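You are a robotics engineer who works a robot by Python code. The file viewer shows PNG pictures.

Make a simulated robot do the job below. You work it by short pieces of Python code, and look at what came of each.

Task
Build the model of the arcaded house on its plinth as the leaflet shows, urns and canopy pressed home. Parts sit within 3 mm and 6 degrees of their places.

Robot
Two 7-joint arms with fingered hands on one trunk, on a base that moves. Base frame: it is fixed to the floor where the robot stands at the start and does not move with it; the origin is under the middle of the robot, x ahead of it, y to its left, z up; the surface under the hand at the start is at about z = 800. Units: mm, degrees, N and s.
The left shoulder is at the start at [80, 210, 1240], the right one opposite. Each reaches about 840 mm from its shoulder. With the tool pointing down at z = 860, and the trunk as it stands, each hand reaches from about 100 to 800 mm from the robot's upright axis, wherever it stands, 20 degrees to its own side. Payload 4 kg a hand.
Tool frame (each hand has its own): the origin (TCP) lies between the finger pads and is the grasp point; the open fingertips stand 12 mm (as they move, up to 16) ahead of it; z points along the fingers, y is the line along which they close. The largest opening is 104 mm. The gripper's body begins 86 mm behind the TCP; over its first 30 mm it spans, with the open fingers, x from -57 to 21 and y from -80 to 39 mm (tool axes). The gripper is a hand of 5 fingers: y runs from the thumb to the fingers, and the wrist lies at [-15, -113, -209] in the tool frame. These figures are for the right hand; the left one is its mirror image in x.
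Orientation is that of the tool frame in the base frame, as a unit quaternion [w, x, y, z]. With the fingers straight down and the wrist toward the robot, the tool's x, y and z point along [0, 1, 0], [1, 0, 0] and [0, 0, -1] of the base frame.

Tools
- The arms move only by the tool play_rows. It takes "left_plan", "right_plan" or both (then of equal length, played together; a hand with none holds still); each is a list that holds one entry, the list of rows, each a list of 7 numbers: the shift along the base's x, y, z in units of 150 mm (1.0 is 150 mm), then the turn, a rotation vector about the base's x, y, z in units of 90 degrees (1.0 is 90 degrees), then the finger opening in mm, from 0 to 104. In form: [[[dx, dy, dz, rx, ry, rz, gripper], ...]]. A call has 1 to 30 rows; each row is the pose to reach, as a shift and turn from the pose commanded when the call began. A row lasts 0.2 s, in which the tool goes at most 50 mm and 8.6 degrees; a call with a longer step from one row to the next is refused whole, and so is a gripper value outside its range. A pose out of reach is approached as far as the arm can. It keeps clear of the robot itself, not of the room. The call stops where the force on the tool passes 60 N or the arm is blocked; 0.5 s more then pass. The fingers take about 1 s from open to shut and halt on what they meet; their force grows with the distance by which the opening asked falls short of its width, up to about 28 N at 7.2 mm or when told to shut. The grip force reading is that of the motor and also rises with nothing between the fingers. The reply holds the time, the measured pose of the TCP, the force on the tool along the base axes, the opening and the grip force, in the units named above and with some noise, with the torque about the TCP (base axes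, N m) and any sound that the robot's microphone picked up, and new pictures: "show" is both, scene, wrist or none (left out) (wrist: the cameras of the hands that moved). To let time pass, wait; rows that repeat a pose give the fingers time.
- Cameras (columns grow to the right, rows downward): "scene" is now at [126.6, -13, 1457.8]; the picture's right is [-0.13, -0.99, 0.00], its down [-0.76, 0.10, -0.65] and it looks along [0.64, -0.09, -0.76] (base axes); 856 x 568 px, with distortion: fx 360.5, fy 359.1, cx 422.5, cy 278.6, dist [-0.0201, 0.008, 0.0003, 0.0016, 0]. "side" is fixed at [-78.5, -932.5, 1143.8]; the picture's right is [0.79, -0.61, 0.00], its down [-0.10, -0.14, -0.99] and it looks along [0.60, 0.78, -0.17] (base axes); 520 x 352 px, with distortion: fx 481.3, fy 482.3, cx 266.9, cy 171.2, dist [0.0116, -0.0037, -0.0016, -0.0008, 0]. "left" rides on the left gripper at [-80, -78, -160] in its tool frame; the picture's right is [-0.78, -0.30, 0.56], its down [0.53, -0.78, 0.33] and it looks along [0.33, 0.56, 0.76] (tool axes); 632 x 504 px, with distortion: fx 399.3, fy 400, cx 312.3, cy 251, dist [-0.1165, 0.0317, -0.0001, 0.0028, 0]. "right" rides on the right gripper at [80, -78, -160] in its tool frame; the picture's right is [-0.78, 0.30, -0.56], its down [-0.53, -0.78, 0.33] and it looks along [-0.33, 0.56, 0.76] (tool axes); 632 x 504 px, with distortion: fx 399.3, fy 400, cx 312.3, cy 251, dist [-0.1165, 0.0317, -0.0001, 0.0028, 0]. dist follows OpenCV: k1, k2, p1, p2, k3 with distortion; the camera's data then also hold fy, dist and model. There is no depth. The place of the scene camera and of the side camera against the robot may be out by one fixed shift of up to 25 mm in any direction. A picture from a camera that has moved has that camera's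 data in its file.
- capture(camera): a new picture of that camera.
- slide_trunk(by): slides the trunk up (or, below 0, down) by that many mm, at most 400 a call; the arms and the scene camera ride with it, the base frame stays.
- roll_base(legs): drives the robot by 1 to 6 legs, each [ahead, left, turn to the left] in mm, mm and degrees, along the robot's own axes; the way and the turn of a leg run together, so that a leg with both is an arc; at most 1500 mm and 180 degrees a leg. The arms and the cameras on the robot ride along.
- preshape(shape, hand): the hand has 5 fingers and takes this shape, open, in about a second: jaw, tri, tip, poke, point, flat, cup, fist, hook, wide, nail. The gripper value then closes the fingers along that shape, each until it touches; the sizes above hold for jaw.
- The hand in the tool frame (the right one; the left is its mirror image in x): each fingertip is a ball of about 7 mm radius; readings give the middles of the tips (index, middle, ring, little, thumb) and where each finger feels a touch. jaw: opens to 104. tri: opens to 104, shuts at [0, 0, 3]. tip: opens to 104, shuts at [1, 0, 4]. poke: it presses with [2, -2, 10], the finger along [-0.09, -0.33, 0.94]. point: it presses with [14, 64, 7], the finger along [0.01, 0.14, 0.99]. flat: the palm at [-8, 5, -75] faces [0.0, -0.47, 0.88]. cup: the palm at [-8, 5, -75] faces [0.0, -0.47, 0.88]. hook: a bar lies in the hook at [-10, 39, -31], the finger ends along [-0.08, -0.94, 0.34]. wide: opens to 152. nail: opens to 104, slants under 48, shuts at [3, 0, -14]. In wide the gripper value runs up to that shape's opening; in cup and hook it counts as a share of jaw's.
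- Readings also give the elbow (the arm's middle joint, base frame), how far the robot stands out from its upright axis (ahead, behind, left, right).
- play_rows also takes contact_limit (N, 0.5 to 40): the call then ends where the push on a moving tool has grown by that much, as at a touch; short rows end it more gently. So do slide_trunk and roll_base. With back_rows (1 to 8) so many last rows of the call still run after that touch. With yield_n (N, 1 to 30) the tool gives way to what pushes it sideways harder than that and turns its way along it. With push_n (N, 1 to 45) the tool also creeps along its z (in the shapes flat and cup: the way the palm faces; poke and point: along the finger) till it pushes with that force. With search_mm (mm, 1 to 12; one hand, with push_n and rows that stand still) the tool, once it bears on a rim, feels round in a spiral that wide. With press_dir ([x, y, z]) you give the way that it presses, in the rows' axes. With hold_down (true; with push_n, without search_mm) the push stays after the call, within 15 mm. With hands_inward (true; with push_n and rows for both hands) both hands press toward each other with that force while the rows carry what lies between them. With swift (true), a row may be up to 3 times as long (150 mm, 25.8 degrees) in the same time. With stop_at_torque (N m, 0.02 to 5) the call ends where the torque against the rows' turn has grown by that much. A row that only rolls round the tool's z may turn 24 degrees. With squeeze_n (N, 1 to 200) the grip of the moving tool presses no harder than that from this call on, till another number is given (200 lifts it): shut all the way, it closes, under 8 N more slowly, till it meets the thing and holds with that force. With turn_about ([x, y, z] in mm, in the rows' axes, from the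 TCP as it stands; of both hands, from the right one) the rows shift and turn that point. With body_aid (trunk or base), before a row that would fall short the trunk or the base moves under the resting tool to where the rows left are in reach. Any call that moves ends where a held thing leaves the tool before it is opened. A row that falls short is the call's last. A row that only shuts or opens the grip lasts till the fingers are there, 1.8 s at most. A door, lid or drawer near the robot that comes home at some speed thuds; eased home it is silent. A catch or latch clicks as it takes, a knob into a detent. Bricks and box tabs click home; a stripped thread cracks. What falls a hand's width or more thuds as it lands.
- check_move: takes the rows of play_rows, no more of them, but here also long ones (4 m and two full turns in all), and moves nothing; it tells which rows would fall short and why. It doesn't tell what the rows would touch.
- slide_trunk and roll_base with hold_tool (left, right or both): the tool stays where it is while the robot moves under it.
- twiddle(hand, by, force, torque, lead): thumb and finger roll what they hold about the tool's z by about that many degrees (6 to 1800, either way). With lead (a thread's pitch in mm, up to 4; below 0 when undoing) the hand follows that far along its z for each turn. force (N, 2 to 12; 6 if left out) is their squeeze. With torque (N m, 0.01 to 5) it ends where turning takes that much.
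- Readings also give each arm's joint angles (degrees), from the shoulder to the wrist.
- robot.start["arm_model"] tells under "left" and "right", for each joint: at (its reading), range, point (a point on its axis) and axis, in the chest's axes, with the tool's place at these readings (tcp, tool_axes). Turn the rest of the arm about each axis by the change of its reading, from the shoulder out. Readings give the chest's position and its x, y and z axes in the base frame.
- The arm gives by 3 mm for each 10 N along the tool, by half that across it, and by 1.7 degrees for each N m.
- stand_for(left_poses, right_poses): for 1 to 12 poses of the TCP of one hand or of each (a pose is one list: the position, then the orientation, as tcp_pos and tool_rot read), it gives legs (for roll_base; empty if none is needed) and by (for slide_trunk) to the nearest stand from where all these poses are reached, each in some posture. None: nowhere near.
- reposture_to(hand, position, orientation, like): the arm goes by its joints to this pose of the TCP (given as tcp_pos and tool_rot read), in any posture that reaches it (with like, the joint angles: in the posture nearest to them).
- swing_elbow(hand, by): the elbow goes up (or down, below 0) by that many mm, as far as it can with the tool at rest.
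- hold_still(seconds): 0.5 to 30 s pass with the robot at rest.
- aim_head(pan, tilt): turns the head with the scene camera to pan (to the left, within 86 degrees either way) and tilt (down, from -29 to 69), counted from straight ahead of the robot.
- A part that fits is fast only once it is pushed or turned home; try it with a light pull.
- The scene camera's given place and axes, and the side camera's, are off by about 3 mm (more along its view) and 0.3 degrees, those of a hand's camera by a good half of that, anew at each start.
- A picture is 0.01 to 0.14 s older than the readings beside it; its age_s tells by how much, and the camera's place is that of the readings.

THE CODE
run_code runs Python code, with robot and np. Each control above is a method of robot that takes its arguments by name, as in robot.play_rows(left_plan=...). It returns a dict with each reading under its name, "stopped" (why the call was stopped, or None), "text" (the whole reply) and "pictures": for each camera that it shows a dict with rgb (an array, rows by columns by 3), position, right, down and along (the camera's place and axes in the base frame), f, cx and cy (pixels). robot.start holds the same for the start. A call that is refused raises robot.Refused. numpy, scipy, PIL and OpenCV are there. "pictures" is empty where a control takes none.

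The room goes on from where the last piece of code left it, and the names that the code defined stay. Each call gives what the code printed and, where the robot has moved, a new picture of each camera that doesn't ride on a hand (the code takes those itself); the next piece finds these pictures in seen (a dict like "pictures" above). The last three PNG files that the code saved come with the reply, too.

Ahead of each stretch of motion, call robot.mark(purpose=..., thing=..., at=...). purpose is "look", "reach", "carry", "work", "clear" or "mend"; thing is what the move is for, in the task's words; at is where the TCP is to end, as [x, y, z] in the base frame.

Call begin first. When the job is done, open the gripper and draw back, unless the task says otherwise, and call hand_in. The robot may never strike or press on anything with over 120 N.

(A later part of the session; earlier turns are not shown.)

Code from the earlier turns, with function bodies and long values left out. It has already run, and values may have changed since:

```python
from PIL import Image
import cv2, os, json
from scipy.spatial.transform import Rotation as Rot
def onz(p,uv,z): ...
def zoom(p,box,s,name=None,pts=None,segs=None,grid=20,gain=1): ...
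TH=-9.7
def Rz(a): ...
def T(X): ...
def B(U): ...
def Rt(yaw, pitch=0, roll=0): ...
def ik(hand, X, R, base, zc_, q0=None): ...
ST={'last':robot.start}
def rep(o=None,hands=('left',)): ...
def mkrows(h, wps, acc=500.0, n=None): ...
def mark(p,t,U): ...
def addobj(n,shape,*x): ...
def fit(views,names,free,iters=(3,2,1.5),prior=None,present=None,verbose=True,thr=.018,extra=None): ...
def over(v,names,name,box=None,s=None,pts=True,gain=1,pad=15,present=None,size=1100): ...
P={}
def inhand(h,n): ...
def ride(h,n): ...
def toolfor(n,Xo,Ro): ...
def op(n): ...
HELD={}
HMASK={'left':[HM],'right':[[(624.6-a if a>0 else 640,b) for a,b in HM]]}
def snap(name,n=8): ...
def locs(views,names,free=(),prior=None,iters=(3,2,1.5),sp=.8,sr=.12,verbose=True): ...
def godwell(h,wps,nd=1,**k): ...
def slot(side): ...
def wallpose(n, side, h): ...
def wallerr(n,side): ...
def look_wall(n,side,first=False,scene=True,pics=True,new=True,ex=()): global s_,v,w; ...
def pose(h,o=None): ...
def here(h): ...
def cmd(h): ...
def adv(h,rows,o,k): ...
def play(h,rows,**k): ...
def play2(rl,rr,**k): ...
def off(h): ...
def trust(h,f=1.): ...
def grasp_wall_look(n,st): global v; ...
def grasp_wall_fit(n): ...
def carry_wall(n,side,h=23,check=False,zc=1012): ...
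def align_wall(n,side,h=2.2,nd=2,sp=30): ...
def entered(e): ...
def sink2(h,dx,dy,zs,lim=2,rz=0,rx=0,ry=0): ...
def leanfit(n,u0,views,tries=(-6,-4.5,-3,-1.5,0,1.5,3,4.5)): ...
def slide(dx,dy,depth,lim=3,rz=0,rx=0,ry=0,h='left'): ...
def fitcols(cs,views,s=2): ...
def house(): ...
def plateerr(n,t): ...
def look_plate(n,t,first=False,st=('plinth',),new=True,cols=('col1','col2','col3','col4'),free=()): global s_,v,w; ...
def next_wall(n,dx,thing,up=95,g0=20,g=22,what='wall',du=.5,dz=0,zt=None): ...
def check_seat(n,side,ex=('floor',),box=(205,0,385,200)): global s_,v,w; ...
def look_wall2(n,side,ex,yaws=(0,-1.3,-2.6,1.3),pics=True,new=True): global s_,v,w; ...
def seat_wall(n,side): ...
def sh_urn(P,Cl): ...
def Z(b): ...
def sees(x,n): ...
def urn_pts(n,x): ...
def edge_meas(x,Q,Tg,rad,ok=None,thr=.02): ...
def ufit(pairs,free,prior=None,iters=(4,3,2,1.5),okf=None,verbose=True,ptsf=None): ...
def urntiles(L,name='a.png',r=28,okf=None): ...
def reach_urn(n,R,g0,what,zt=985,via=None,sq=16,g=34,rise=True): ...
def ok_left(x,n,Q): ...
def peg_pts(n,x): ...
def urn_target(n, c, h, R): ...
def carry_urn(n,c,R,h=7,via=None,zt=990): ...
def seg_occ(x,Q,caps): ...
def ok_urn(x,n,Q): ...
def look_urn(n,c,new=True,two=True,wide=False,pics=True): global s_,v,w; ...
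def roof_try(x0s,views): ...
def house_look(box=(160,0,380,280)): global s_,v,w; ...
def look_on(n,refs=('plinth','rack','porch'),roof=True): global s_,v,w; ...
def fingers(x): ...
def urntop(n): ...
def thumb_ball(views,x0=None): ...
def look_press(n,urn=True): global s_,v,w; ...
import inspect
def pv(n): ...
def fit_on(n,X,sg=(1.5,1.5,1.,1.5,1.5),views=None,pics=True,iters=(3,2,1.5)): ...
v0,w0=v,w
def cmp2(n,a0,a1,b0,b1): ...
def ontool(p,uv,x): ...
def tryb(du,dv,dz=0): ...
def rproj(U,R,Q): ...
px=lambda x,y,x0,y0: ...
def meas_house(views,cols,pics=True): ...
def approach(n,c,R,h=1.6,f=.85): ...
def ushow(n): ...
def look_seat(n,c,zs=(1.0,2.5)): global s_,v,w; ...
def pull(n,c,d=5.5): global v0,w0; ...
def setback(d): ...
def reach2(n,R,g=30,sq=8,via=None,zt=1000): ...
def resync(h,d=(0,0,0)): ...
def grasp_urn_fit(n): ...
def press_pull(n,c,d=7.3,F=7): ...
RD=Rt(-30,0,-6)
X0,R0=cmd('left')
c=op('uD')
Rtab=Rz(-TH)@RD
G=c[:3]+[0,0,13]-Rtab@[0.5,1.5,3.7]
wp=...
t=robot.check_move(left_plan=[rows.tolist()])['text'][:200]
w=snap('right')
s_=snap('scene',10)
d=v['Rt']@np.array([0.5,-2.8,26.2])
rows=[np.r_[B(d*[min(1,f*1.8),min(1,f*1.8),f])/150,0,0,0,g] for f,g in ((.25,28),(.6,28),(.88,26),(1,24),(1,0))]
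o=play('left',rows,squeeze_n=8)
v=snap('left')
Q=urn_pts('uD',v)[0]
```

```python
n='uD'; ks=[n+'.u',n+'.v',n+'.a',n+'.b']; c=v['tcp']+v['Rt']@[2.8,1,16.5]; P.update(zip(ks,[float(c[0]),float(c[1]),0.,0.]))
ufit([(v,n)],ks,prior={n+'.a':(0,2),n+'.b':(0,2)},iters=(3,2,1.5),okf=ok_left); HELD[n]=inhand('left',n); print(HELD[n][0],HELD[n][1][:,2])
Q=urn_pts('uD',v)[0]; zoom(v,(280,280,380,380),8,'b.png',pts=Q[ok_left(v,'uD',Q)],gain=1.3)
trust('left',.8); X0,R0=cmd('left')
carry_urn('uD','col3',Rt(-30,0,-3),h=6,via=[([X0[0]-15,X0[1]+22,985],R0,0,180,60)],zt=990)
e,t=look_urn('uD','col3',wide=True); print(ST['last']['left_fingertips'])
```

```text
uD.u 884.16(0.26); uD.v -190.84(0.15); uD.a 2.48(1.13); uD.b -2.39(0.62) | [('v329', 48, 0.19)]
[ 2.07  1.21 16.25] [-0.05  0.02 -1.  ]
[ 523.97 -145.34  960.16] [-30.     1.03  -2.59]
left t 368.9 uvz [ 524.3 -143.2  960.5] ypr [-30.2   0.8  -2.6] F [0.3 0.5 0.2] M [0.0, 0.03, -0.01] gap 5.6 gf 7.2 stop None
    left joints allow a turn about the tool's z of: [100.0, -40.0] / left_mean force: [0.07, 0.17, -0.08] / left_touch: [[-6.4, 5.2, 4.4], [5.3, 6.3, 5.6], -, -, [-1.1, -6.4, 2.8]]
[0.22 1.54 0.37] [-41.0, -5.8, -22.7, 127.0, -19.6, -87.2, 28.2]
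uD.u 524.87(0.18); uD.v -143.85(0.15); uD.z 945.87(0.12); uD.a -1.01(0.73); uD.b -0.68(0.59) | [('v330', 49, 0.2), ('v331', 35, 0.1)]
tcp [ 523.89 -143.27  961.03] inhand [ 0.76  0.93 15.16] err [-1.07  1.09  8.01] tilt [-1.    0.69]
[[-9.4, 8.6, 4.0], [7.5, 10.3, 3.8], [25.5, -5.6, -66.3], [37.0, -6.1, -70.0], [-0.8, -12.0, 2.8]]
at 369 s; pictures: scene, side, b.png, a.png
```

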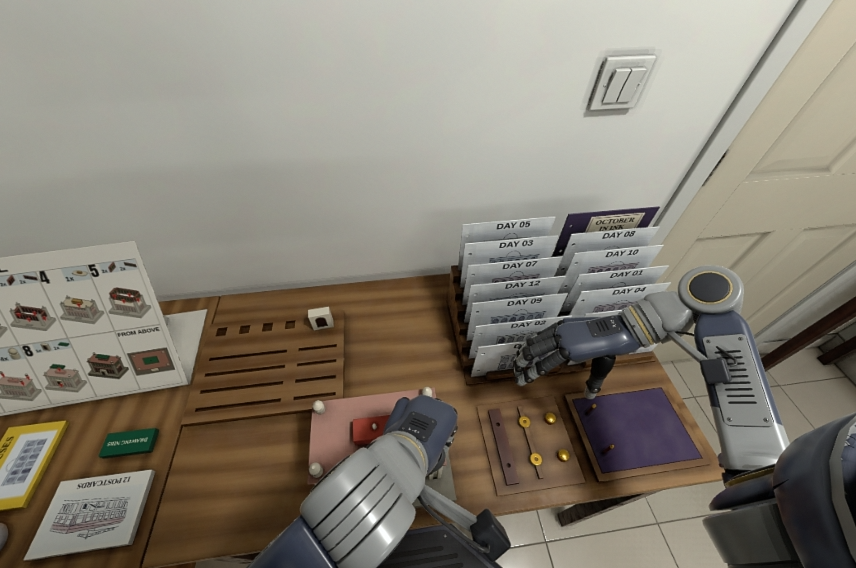

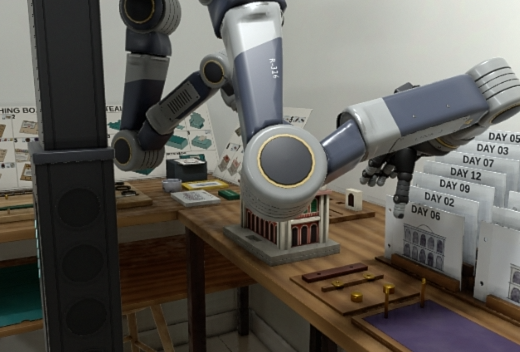

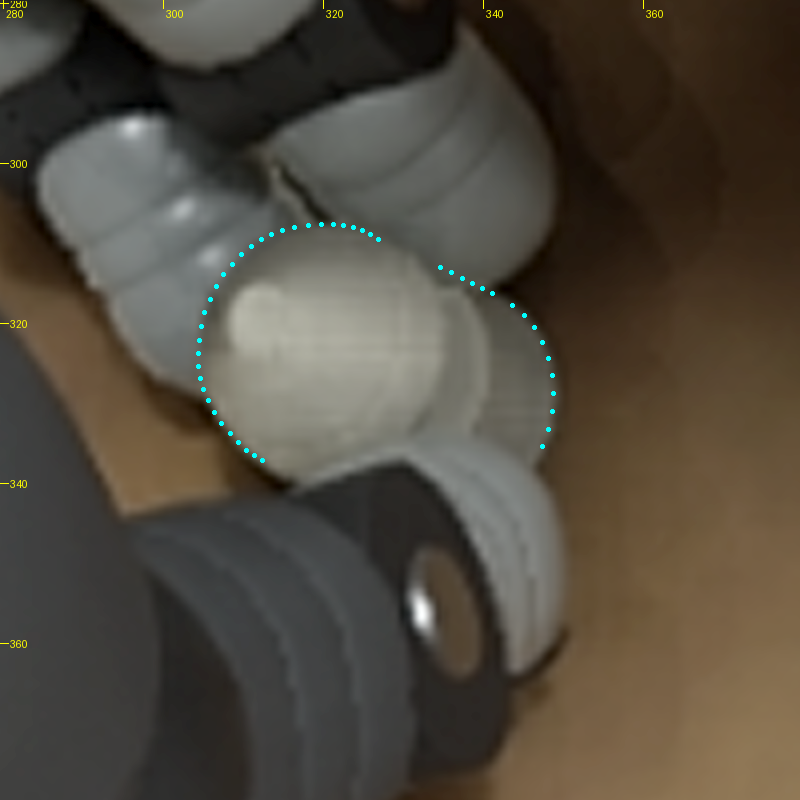

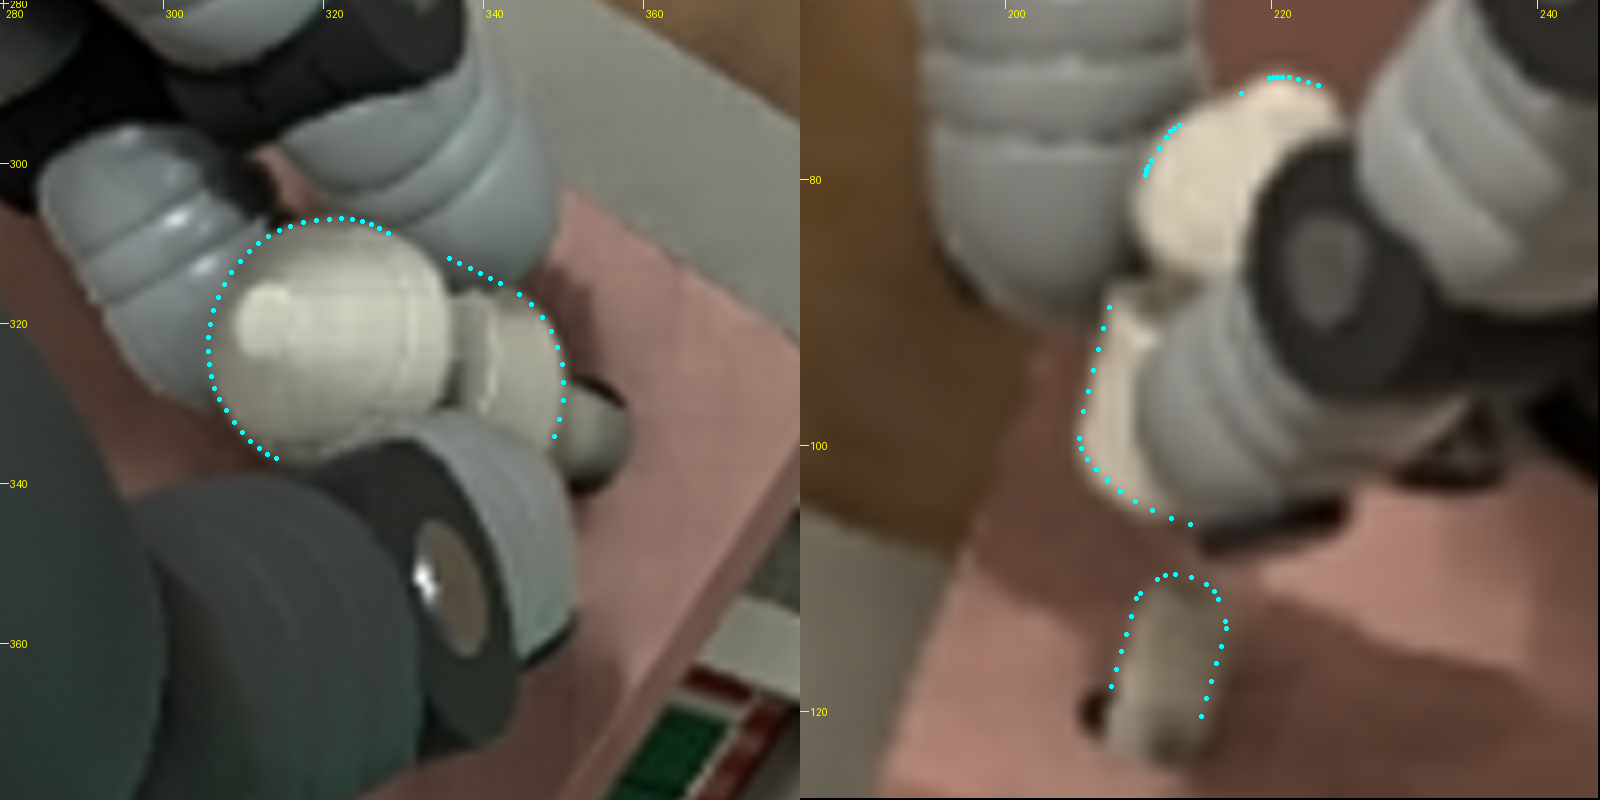

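```python
ufit([(w,'col3')],['col3.u'],prior={'col3.u':(None,.5)},iters=(1.5,),ptsf=peg_pts)
e,t=approach('uD','col3',cmd('left')[1],h=1.0,f=.85)
```

```text
col3.u 526.24(0.13) | [('v331', 23, 0.13)]
left t 369.7 uvz [ 525.8 -146.6  953.4] ypr [-29.7  -0.5  -2.6] F [0.  0.9 0.6] M [-0.02, -0.0, -0.02] gap 5.6 gf 8.5 stop None
    left joints allow a turn about the tool's z of: [260.0, -40.0] / left_touch: [[-5.4, 5.1, 4.6], [5.5, 7.0, 5.2], -, -, [-0.7, -7.1, 2.4]]
[[-9.4, 8.6, 4.0], [7.5, 10.3, 3.8], [25.5, -5.6, -66.3], [37.0, -6.1, -70.0], [-0.8, -12.0, 2.8]]
uD.u 526.30(0.16); uD.v -145.89(0.13); uD.z 938.21(0.12); uD.a 0.20(0.65); uD.b -0.18(0.54) | [('v333', 49, 0.19), ('v334', 35, 0.17)]
tcp [ 525.55 -145.48  953.46] inhand [ 0.77  0.98 15.23] err [ 0.06 -0.96  0.35] tilt [0.2  0.18]
at 370 s; pictures: scene, side, a.png
```

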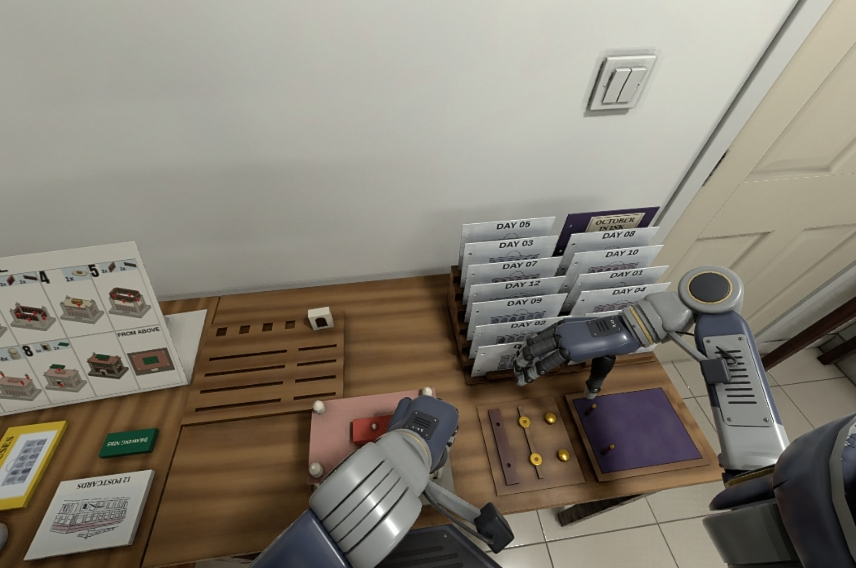

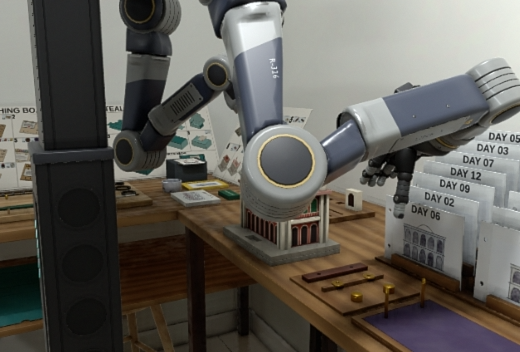

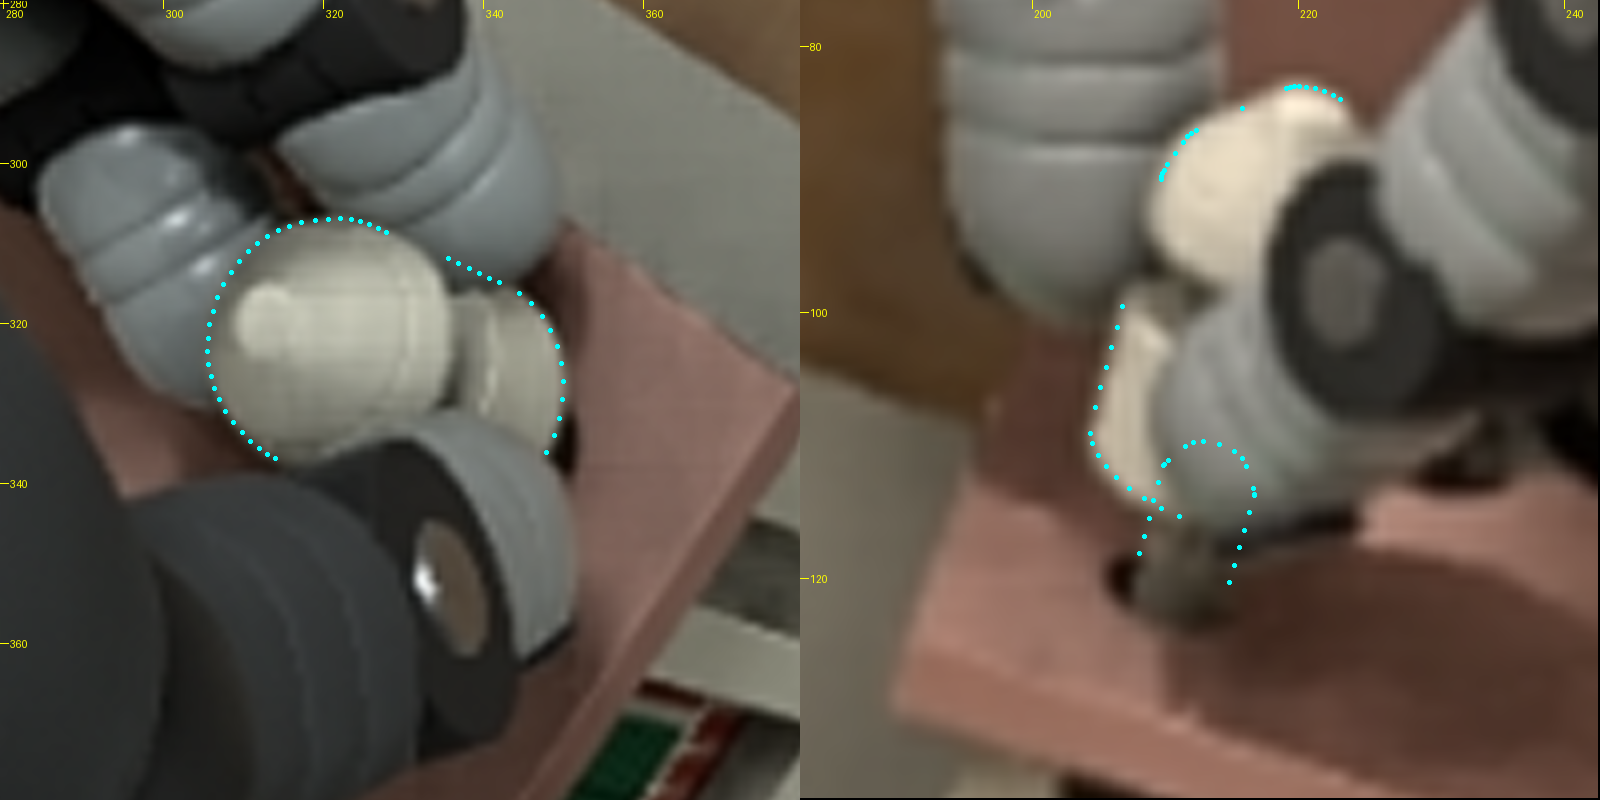

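```python
mark('work','urn',here('left')[0]-[0,0,10])
o=sink2('left',0,0.75,[0.2,1.2,3,5.8,8,8],lim=2); print(o['left_fingertips'],o['left_joint angles'])
e,t=look_urn('uD','col3',wide=True)
```

```text
left t 371.1 uvz [ 524.7 -144.5  945.3] ypr [-29.7  -0.5  -2.6] F [ 0.4 -0.7 -0.1] M [0.04, 0.02, 0.03] gap 5.7 gf 8.1 stop None
    left joints allow a turn about the tool's z of: [260.0, -40.0] / left_touch: [[-5.9, 6.1, 4.8], [4.8, 7.0, 3.5], -, -, [0.6, -6.8, 2.4]]
[[-9.4, 8.6, 4.0], [7.5, 10.3, 3.8], [25.5, -5.6, -66.3], [37.0, -6.1, -70.0], [0.1, -11.6, 2.4]] [-40.6, -6.4, -22.5, 124.5, -19.3, -85.4, 28.9]
uD.u 525.74(0.17); uD.v -144.86(0.14); uD.z 930.23(0.13); uD.a 0.79(0.73); uD.b -0.75(0.58) | [('v336', 50, 0.16), ('v337', 33, 0.16)]
tcp [ 524.59 -144.38  945.46] inhand [ 0.9   1.36 15.19] err [-0.5   0.07 -7.62] tilt [0.78 0.75]
at 371 s; pictures: scene, side, a.png
```

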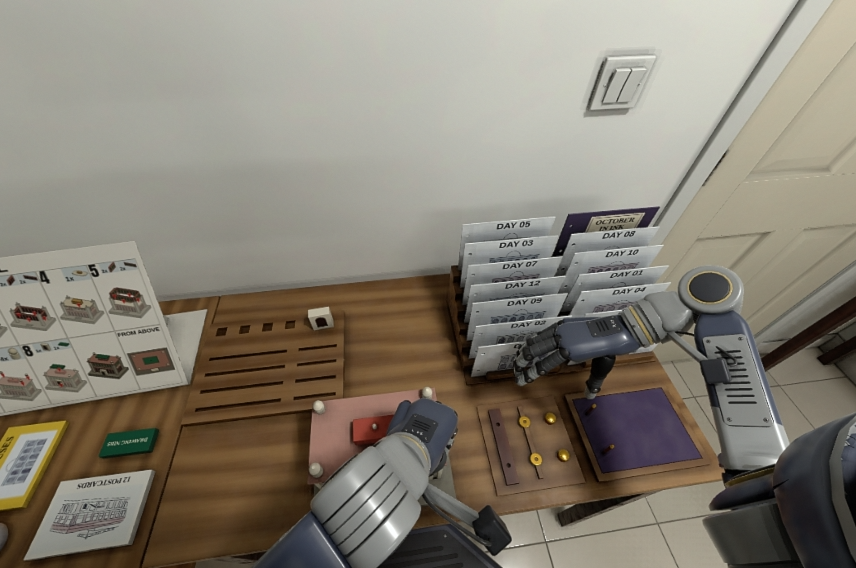

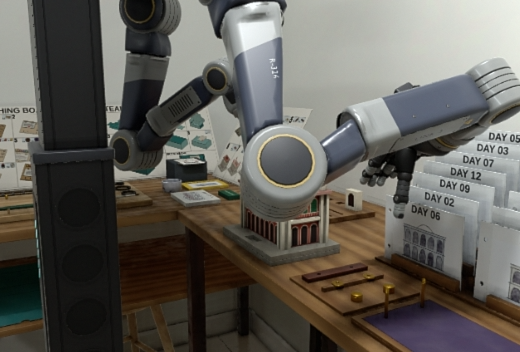

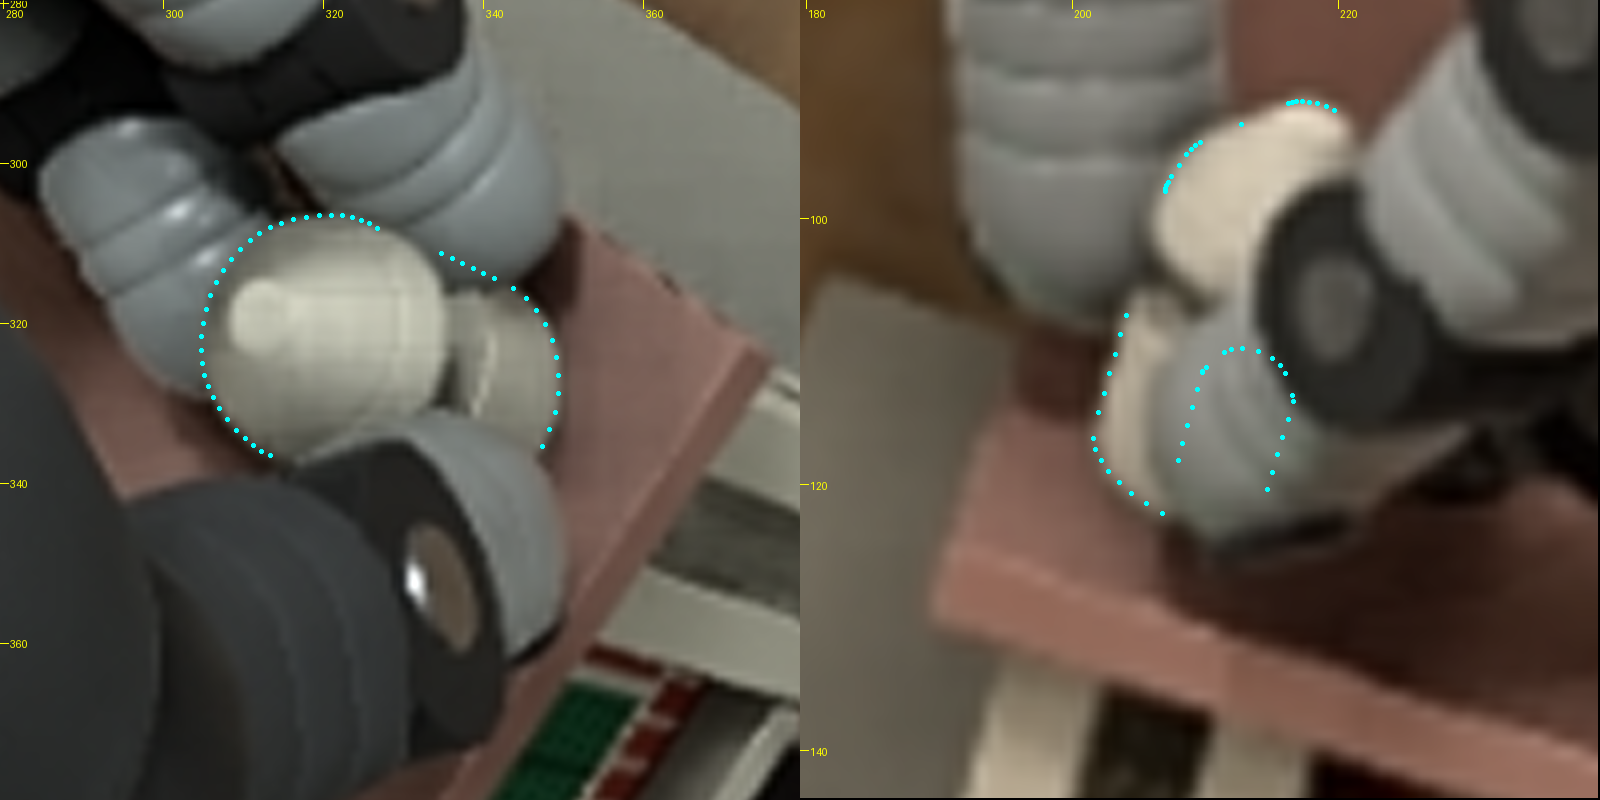

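```python
HELD.pop('uD',None); press_pull('uD','col3')
```

```text
left t 372.1 uvz [ 527.1 -145.   941.5] ypr [-29.7  -0.1  -2.6] F [-1.   1.1  6.9] M [-0.0, -0.05, 0.0] gap 6.5 gf 11.4 stop None
    left joints allow a turn about the tool's z of: [260.0, -40.0] / heard: snap / left_mean force: [-0.19, -0.13, 3.94] / left_touch: [[-4.8, 6.0, 4.2], [5.7, 7.1, 6.1], -, -, [-0.4, -6.8, 3.9]]
[[-8.1, 9.2, 3.5], [8.8, 9.9, 3.4], [25.5, -5.6, -66.3], [37.0, -6.1, -70.0], [0.1, -11.6, 2.4]]
roof [570.83 -60.6  927.19  -0.51   0.41  -0.39]
[22.6, 23.7] urn [ 526.43 -145.08  928.96] tilt [ 0.77 -2.33] gap 0.88 | tcp [ 527.37 -145.58  942.93] neck in tool [-0.38 -0.64  0.79]
left t 373.4 uvz [ 525.2 -146.1  946.7] ypr [-29.7  -0.4  -2.7] F [-0.4  0.5  0. ] M [0.06, 0.0, 0.01] gap 5.5 gf 7.3 stop None
    left joints allow a turn about the tool's z of: [260.0, -40.0] / left_mean force: [0.26, 0.27, -0.87] / left_touch: [[-5.6, 6.5, 3.8], [5.1, 7.2, 5.0], -, -, [-0.7, -5.4, 3.4]]
[[-9.0, 9.0, 5.3], [7.7, 9.9, 3.4], [25.5, -5.6, -66.3], [37.0, -6.1, -70.0], [0.1, -11.6, 2.4]]
roof [571.28 -60.85 926.45  -0.56  -0.19   0.59]
[30.8, 9.2] urn [ 525.88 -145.46  931.19] tilt [0.97 0.67] gap 5.77 | tcp [ 524.63 -145.2   946.73] neck in tool [0.75 1.35 2.3 ]
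at 373 s; pictures: scene, side, a.png
```

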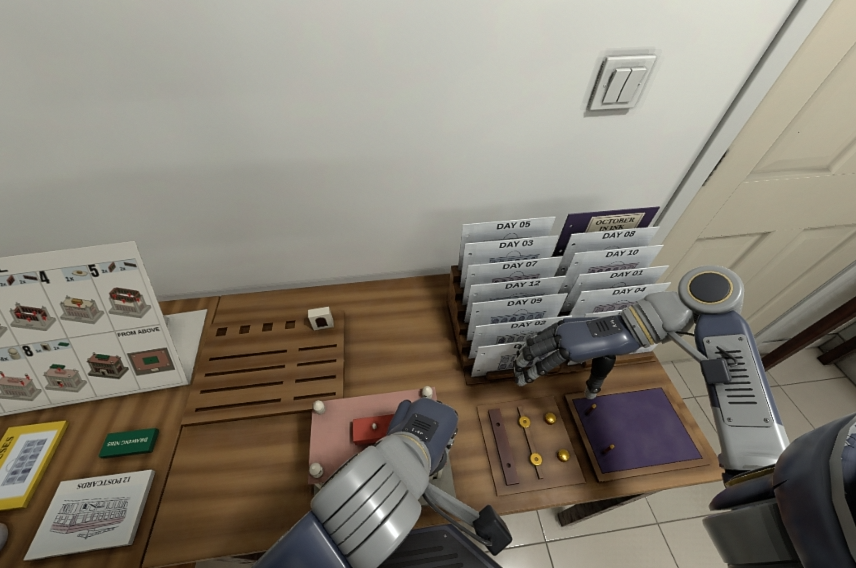

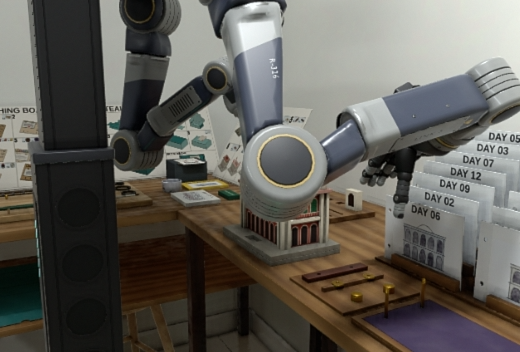

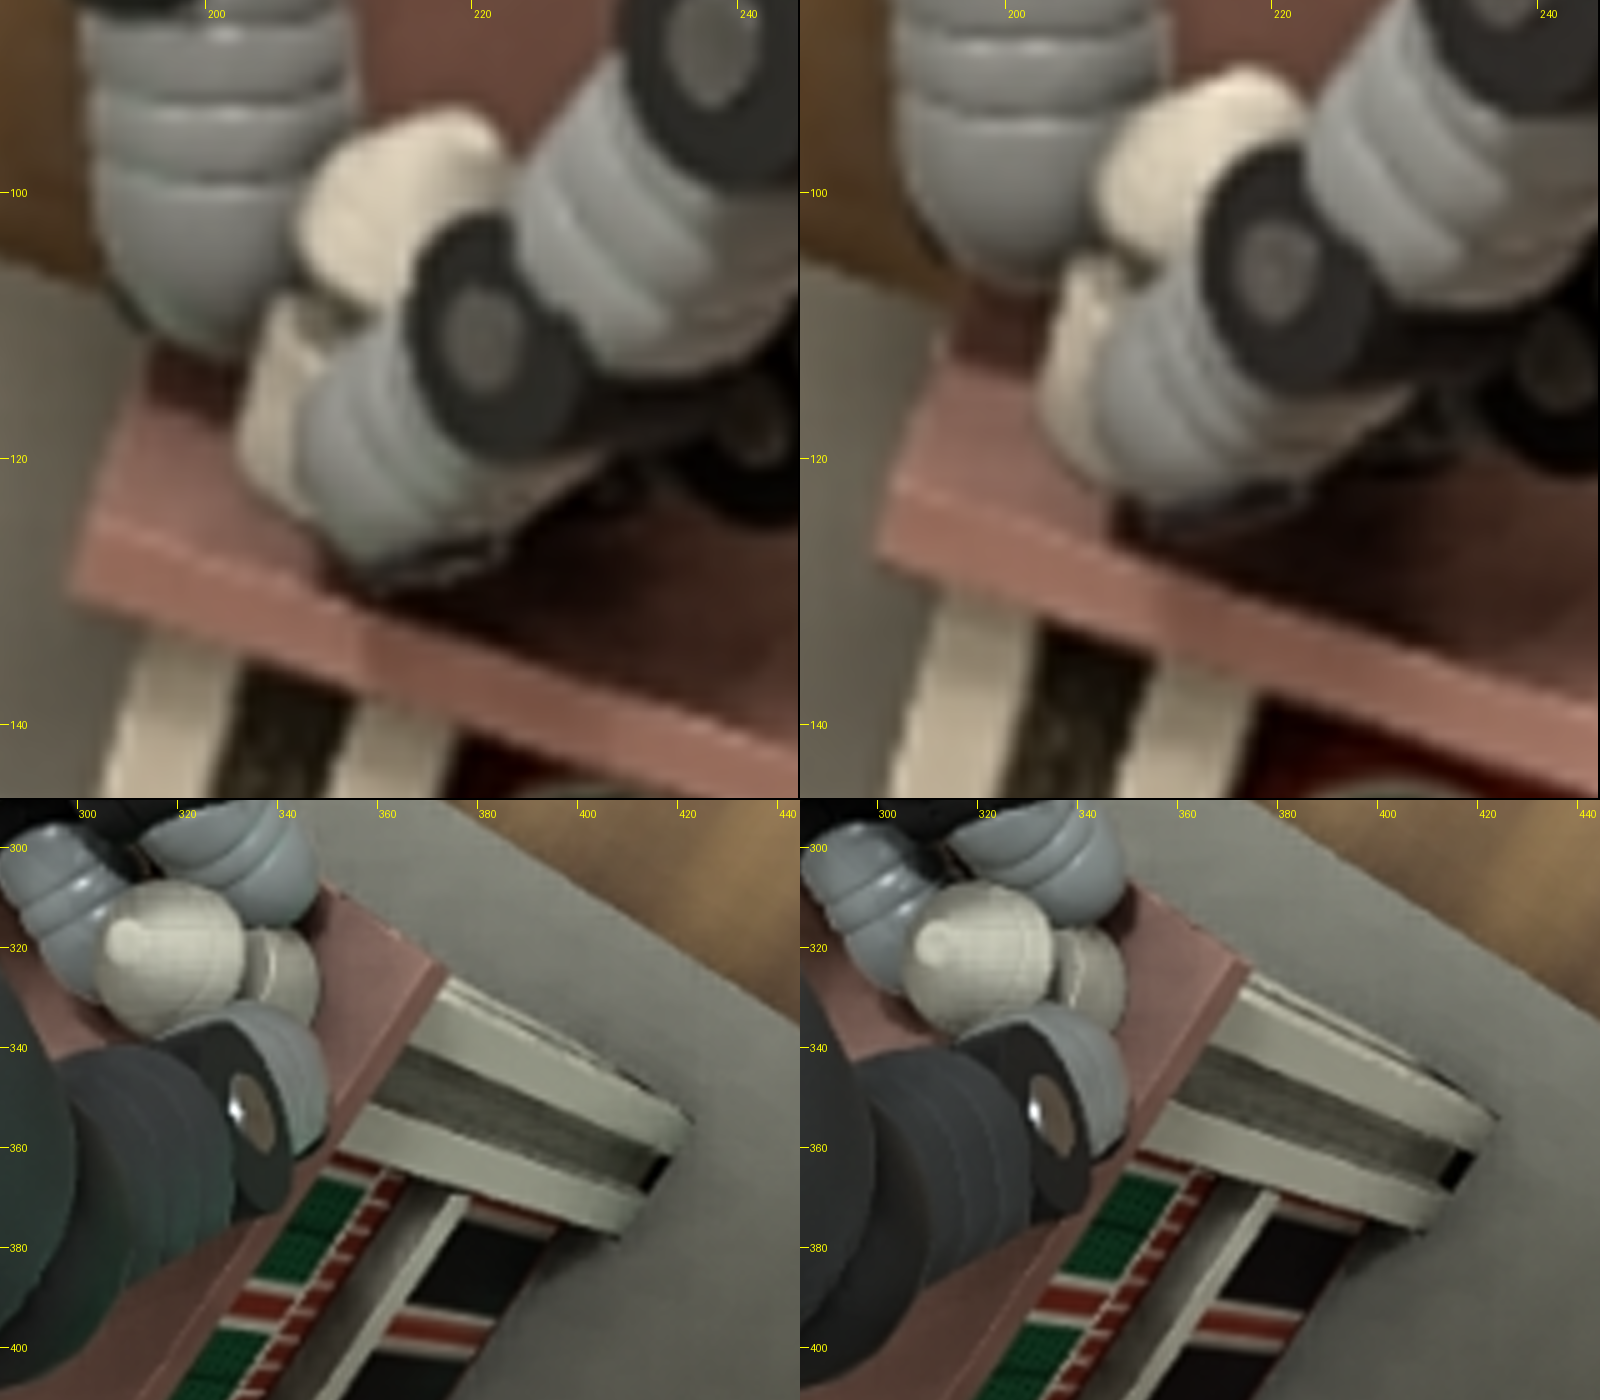

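```python
o=ST['last']; b0=np.array(o['robot x, y, heading']); cp=np.array(o['chest position']); cz=cp[2]; bb=(cp[0],cp[1],b0[2])
ql=np.array(o['left_joint angles']); qr=np.array(o['right_joint angles']); print(T(cp),ql,qr)
# far end of table / rack from the scene picture
print('table right end',onz(s_,[(722,470),(660,372)],798.7),'cover top?')
from matplotlib.path import Path
```

```text
[ 273.29  -96.03 1290.2 ] [-40.6  -6.2 -22.6 124.6 -19.2 -85.7  28.9] [  89.2   32.9  -70.9   95.    87.2 -108.5  -67.5]
table right end [[ 469.01 -646.93  798.7 ]
 [ 656.78 -641.19  798.7 ]] cover top?
Traceback (most recent call last):
  File "code207", line 6, in <module>
    from matplotlib.path import Path
ModuleNotFoundError: No module named 'matplotlib'
at 373 s; pictures: none, as the robot has not moved
```

```python
mk=np.zeros((504,632),np.uint8); cv2.fillPoly(mk,[np.array(HMASK['right'][0]).astype(np.int32)],1); print(np.array(HMASK['right'][0]).tolist())
cv2.fillPoly(mk,[np.array([(400,175),(300,230),(270,300),(270,400),(330,430),(632,504),(632,290),(440,170)],np.int32)],1)
S=np.array([(u,v_,803) for u in (920,945,970) for v_ in np.arange(-250,-721,-47)],float)
res=[]
for u_ in (820,850,880,910):
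  for v_ in (-200,-260,-320):
    for z_ in (1120,1170):
      for yw in (-90,-70,-50,-30,-10):
        for pt in (-15,0,15):
          for rl in (-15,0,15):
            R=Rt(yw,pt,rl); uv,C=rproj((u_,v_,z_),R,S); Rtab=Rz(-TH)@R
            ext=np.array([(x,y,z) for x in (-58,24) for y,z in ((45,-40),(41,-100),(-52,-129),(15,11))]+[(80,-78,-160),(-15,-113,-209)])@Rtab.T+[u_,v_,z_]
            if max(ext[:8,0].max(),ext[8,0]+30,ext[9,0]+55)>955: continue
            ok=(uv[:,0]>5)&(uv[:,0]<627)&(uv[:,1]>5)&(uv[:,1]<499); ii=np.clip(uv.astype(int),0,[631,503]); ok&=mk[ii[:,1],ii[:,0]]==0
            for uu,zt in ((885,1075),(905,925)):
                if C[0]<uu:
                    t=(uu-C[0])/(S[:,0]-C[0]); Pq=C+(S-C)*t[:,None]; ok&=(Pq[:,2]>zt)|(Pq[:,1]>-236)
            if ok.mean()>.75: res.append((-ok.mean(),(u_,v_,z_,yw,pt,rl),np.round(C)))
res.sort(key=lambda r:r[0]); print(len(res)); k=0
for r in res[:150]:
    a=r[1]; q,e,m=ik('right',B(list(a[:3])),Rt(*a[3:]),bb,cz)
    if e<1 and m>8: print(round(-r[0],2),a,r[2],round(m),np.round(q)); k+=1
    if k>25: break
```

```text
[[640.0, 170.0], [409.6, 178.0], [377.6, 222.0], [381.6, 283.0], [347.6, 318.0], [317.6, 368.0], [317.6, 425.0], [347.6, 440.0], [424.6, 415.0], [454.6, 504.0], [640.0, 504.0]]
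186
1.0 (820, -200, 1120, -90, 0, 0) [ 900. -122. 1280.] 9 [ -50.   78.   58.   58. -100. -106.   78.]
1.0 (820, -200, 1120, -70, -15, -15) [ 918. -121. 1269.] 9 [ -43.   85.   66.   53.  -98. -106.   50.]
1.0 (820, -200, 1120, -70, -15, 0) [ 884. -141. 1295.] 8 [ -46.   74.   50.   71.  -78. -107.   52.]
1.0 (820, -200, 1120, -70, 0, -15) [ 905.  -86. 1254.] 8 [ -46.   78.   54.   52.  -98. -107.   56.]
1.0 (820, -200, 1120, -70, 0, 0) [ 868.  -99. 1280.] 11 [ -50.   68.   44.   71.  -84. -104.   57.]
1.0 (820, -200, 1170, -90, -15, 15) [ 856. -170. 1359.] 9 [ -52.   78.   50.   77.  -85. -106.   75.]
1.0 (820, -200, 1170, -90, 0, 15) [ 856. -122. 1345.] 10 [ -53.   73.   45.   72.  -93. -105.   78.]
1.0 (820, -200, 1170, -70, 0, 0) [ 868.  -99. 1330.] 9 [ -49.   75.   42.   68.  -88. -106.   53.]
1.0 (820, -200, 1170, -50, -15, 0) [ 859. -123. 1345.] 8 [ -45.   79.   47.   73.  -75. -107.   29.]
1.0 (820, -200, 1170, -50, 0, -15) [ 861.  -64. 1304.] 10 [ -47.   75.   40.   64.  -87. -105.   31.]
1.0 (820, -260, 1120, -90, 0, 0) [ 900. -182. 1280.] 12 [ -46.   75.   55.   65.  -97. -103.   69.]
1.0 (820, -260, 1120, -70, -15, 0) [ 884. -201. 1295.] 9 [ -40.   72.   50.   75.  -76. -106.   43.]
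1.0 (820, -260, 1120, -70, 0, 0) [ 868. -159. 1280.] 10 [ -42.   63.   38.   77.  -77. -105.   49.]
1.0 (820, -260, 1170, -90, -15, 0) [ 900. -226. 1345.] 10 [ -43.   89.   63.   67.  -99. -105.   62.]
1.0 (820, -260, 1170, -90, -15, 15) [ 856. -230. 1359.] 10 [ -45.   76.   49.   82.  -82. -105.   66.]
1.0 (820, -260, 1170, -90, 0, 15) [ 856. -182. 1345.] 11 [ -47.   70.   42.   79.  -88. -104.   69.]
1.0 (820, -260, 1170, -70, -15, -15) [ 918. -181. 1319.] 10 [ -39.   91.   66.   56. -104. -105.   40.]
1.0 (820, -260, 1170, -70, -15, 0) [ 884. -201. 1345.] 11 [ -42.   83.   55.   73.  -87. -104.   40.]
1.0 (820, -260, 1170, -70, 0, 0) [ 868. -159. 1330.] 10 [ -44.   72.   41.   75.  -85. -105.   45.]
1.0 (820, -260, 1170, -50, -15, -15) [ 885. -153. 1319.] 14 [ -41.   87.   60.   63.  -95. -101.   19.]
1.0 (820, -260, 1170, -50, -15, 0) [ 859. -183. 1345.] 12 [ -41.   80.   52.   77.  -78. -103.   20.]
1.0 (820, -260, 1170, -50, 0, -15) [ 861. -124. 1304.] 9 [ -40.   71.   35.   72.  -81. -106.   23.]
1.0 (820, -320, 1120, -90, -15, 0) [ 900. -286. 1295.] 8 [ -34.   75.   53.   72.  -82. -107.   56.]
1.0 (820, -320, 1120, -50, -15, -15) [ 885. -213. 1269.] 10 [ -31.   72.   46.   69.  -75. -105.   14.]
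1.0 (820, -320, 1170, -90, -15, 0) [ 900. -286. 1345.] 9 [ -35.   85.   58.   70.  -93. -106.   53.]
1.0 (820, -320, 1170, -90, -15, 15) [ 856. -290. 1359.] 8 [ -36.   73.   45.   85.  -76. -107.   58.]
at 373 s; pictures: none, as the robot has not moved
```

```python
print({k:round(x,2) for k,x in P.items() if k.startswith(('porch','po_','pl','ps','slot','pw','ph','pd'))})
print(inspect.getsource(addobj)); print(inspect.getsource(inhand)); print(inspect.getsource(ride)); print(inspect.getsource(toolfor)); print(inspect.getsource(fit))
for du in (0,-60,-120):
  d=B([du,0,0]); b=(cp[0]+d[0],cp[1]+d[1],b0[2]); out=[]
  for nm,U,R in [('pick',(852,55,847),Rt(-85.5,0,50)),('pickhi',(852,55,960),Rt(-85.5,0,50)),('place',(499,-60,843),Rt(-90,0,50)),('placehi',(470,-60,880),Rt(-90,0,50)),('side',(450,120,900),Rt(-90,0,50))]:
    q,e,m=ik('left',B(U),R,b,cz,ql); out.append('%s e%.0f m%.0f %s'%(nm,e,m,np.round(q)))
  print(du,'\n  '.join(out))
```

```text
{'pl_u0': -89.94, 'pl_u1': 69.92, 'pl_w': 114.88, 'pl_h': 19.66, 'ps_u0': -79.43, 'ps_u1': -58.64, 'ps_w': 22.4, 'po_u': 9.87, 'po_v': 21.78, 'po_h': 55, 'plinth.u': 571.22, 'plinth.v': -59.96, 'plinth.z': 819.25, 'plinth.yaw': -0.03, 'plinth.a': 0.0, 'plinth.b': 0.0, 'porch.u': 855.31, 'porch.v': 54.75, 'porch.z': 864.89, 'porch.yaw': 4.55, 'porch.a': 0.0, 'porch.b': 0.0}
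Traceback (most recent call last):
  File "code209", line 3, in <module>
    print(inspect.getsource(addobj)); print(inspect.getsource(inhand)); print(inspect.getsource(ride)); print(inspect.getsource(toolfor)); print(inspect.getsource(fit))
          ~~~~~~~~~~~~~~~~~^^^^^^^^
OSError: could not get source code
at 373 s; pictures: none, as the robot has not moved
```

```python
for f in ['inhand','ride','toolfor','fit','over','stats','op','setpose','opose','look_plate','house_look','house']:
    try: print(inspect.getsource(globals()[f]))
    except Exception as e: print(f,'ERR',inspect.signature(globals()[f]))
for du in (0,-60,-120):
  d=B([du,0,0]); b=(cp[0]+d[0],cp[1]+d[1],b0[2]); out=[]
  for nm,U,R in [('pick',(852,55,847),Rt(-85.5,0,50)),('pickhi',(852,55,960),Rt(-85.5,0,50)),('place',(499,-60,843),Rt(-90,0,50)),('placehi',(470,-60,880),Rt(-90,0,50)),('side',(450,120,900),Rt(-90,0,50))]:
    q,e,m=ik('left',B(U),R,b,cz,ql); out.append('%s e%.0f m%.0f %s'%(nm,e,m,np.round(q)))
  print(du,'\n  '.join(out))
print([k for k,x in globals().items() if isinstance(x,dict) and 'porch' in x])
```

```text
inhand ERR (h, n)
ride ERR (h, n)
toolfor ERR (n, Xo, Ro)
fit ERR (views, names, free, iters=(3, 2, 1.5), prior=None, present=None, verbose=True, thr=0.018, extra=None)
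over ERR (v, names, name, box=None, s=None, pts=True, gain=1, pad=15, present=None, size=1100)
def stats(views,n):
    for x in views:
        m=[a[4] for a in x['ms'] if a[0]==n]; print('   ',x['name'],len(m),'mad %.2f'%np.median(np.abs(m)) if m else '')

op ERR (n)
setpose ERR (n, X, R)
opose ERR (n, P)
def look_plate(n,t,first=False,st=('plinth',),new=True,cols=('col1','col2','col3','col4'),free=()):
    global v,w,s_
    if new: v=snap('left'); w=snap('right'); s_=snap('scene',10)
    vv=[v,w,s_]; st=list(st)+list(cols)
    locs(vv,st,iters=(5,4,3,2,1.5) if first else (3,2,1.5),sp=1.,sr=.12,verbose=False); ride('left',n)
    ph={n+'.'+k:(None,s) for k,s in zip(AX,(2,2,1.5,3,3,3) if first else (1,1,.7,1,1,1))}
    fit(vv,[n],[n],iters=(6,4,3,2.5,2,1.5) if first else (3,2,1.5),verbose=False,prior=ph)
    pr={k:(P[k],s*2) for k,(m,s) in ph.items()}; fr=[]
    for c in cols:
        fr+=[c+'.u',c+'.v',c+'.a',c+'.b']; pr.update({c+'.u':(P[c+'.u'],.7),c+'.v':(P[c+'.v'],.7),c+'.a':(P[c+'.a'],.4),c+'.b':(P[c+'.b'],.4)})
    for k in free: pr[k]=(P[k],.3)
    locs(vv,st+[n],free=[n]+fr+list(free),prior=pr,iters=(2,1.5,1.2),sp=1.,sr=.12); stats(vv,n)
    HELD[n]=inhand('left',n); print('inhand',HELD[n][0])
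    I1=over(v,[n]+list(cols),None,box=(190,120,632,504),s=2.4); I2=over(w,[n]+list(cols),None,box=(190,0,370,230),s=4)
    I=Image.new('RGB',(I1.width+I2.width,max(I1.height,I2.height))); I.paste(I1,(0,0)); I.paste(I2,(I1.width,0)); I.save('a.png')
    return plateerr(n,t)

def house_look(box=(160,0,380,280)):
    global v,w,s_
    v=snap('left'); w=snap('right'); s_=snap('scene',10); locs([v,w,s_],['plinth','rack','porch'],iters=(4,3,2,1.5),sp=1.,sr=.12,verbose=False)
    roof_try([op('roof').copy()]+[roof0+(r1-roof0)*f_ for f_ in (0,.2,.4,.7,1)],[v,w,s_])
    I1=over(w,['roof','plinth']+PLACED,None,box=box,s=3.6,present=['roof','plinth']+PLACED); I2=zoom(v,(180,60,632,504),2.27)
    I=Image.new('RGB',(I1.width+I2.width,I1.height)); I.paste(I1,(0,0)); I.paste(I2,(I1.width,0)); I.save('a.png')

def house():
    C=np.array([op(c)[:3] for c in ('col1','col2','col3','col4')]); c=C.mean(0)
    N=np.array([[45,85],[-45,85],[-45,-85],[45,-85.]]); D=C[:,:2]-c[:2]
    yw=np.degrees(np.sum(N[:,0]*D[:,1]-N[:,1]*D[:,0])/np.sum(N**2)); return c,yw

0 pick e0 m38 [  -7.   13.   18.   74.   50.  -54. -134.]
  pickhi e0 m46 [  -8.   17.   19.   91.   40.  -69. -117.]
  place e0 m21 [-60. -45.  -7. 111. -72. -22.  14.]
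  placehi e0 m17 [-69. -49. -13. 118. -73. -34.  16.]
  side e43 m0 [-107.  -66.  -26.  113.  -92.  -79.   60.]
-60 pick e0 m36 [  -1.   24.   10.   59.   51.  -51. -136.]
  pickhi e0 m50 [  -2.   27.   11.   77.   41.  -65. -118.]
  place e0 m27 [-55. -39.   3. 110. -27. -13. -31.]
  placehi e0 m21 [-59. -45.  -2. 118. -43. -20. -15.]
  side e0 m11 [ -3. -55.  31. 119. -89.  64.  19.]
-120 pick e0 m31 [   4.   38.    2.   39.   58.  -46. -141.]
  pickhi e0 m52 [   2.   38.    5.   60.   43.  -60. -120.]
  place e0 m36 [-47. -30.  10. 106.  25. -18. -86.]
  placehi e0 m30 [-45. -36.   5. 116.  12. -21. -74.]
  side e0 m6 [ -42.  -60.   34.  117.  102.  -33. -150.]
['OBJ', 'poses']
at 373 s; pictures: none, as the robot has not moved
```

```python
setback(3.0); resync('left',(0,-.5,0.5))
RP=Rt(-85.45,0,50); X0,R0=cmd('left'); GP=np.array([855.3-3,54.75-.25,864.9-18]); mark('reach','porch',GP)
Rmid=Rz(TH)@Rot.from_rotvec(.8*Rot.from_matrix(Rz(-TH)@RP@(Rz(-TH)@R0).T).as_rotvec()).as_matrix()@Rz(-TH)@R0
wp=[([X0[0],X0[1],X0[2]+24],R0,30,90,3),([X0[0]+12,X0[1]+3,1005],R0,34,150,25),([790,30,1000],Rmid,62,210,60),(GP+[0,0,60],RP,62,160,15),(GP+[0,0,36],RP,62,60)]
rows=mkrows('left',wp); t=robot.check_move(left_plan=[rows.tolist()])['text'][:300]; print(len(rows),t); assert t.startswith('every')
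o=godwell('left',wp,nd=0); print(ST['dev'],o['left_joint angles'],o['left_elbow'])
v=snap('left'); w=snap('right'); s_=snap('scene',10)
locs([v],['rack','porch'],iters=(8,5,4,3,2,1.5),sp=1.5,sr=.2)
over(v,['porch','rack'],'a.png',box=(0,0,632,504),s=2.2)
```

```text
left t 375.5 uvz [ 523.5 -144.5  943.8] ypr [-29.7  -0.4  -2.7] F [ 0.3 -0.1  0. ] M [0.04, 0.03, 0.0] gap 30.1 gf 0.0 stop None
    left joints allow a turn about the tool's z of: [260.0, -40.0]
17 every row is in reach
left fingertips at the last pose, as now bent (base frame): [[846.0, -112.0, 873.0], [856.0, -113.0, 886.0], [824.0, -80.0, 937.0], [826.0, -80.0, 951.0], [854.0, -67.0, 880.0]]
left t 379.3 uvz [853.2  54.8 881.7] ypr [-85.6   0.   50. ] F [-0.   1.3 -0.1] M [0.0, -0.01, 0.01] gap 61.0 gf 0.1 stop None
    left joints allow a turn about the tool's z of: [220.0, -50.0]
[ 1.17  0.2  -1.86] [1.2, 12.8, 6.7, 80.1, 48.5, -57.0, -126.1] [410.6, 47.3, 994.3]
 | n [240] mad [0.19]
   left tcp [852.3   55.06 880.44] shift [-0.58  0.45 -1.52] vs raw [-1.17  0.35 -0.59] ypr [-85.73  -0.01  49.93]
at 379 s; pictures: scene, side, a.png
```

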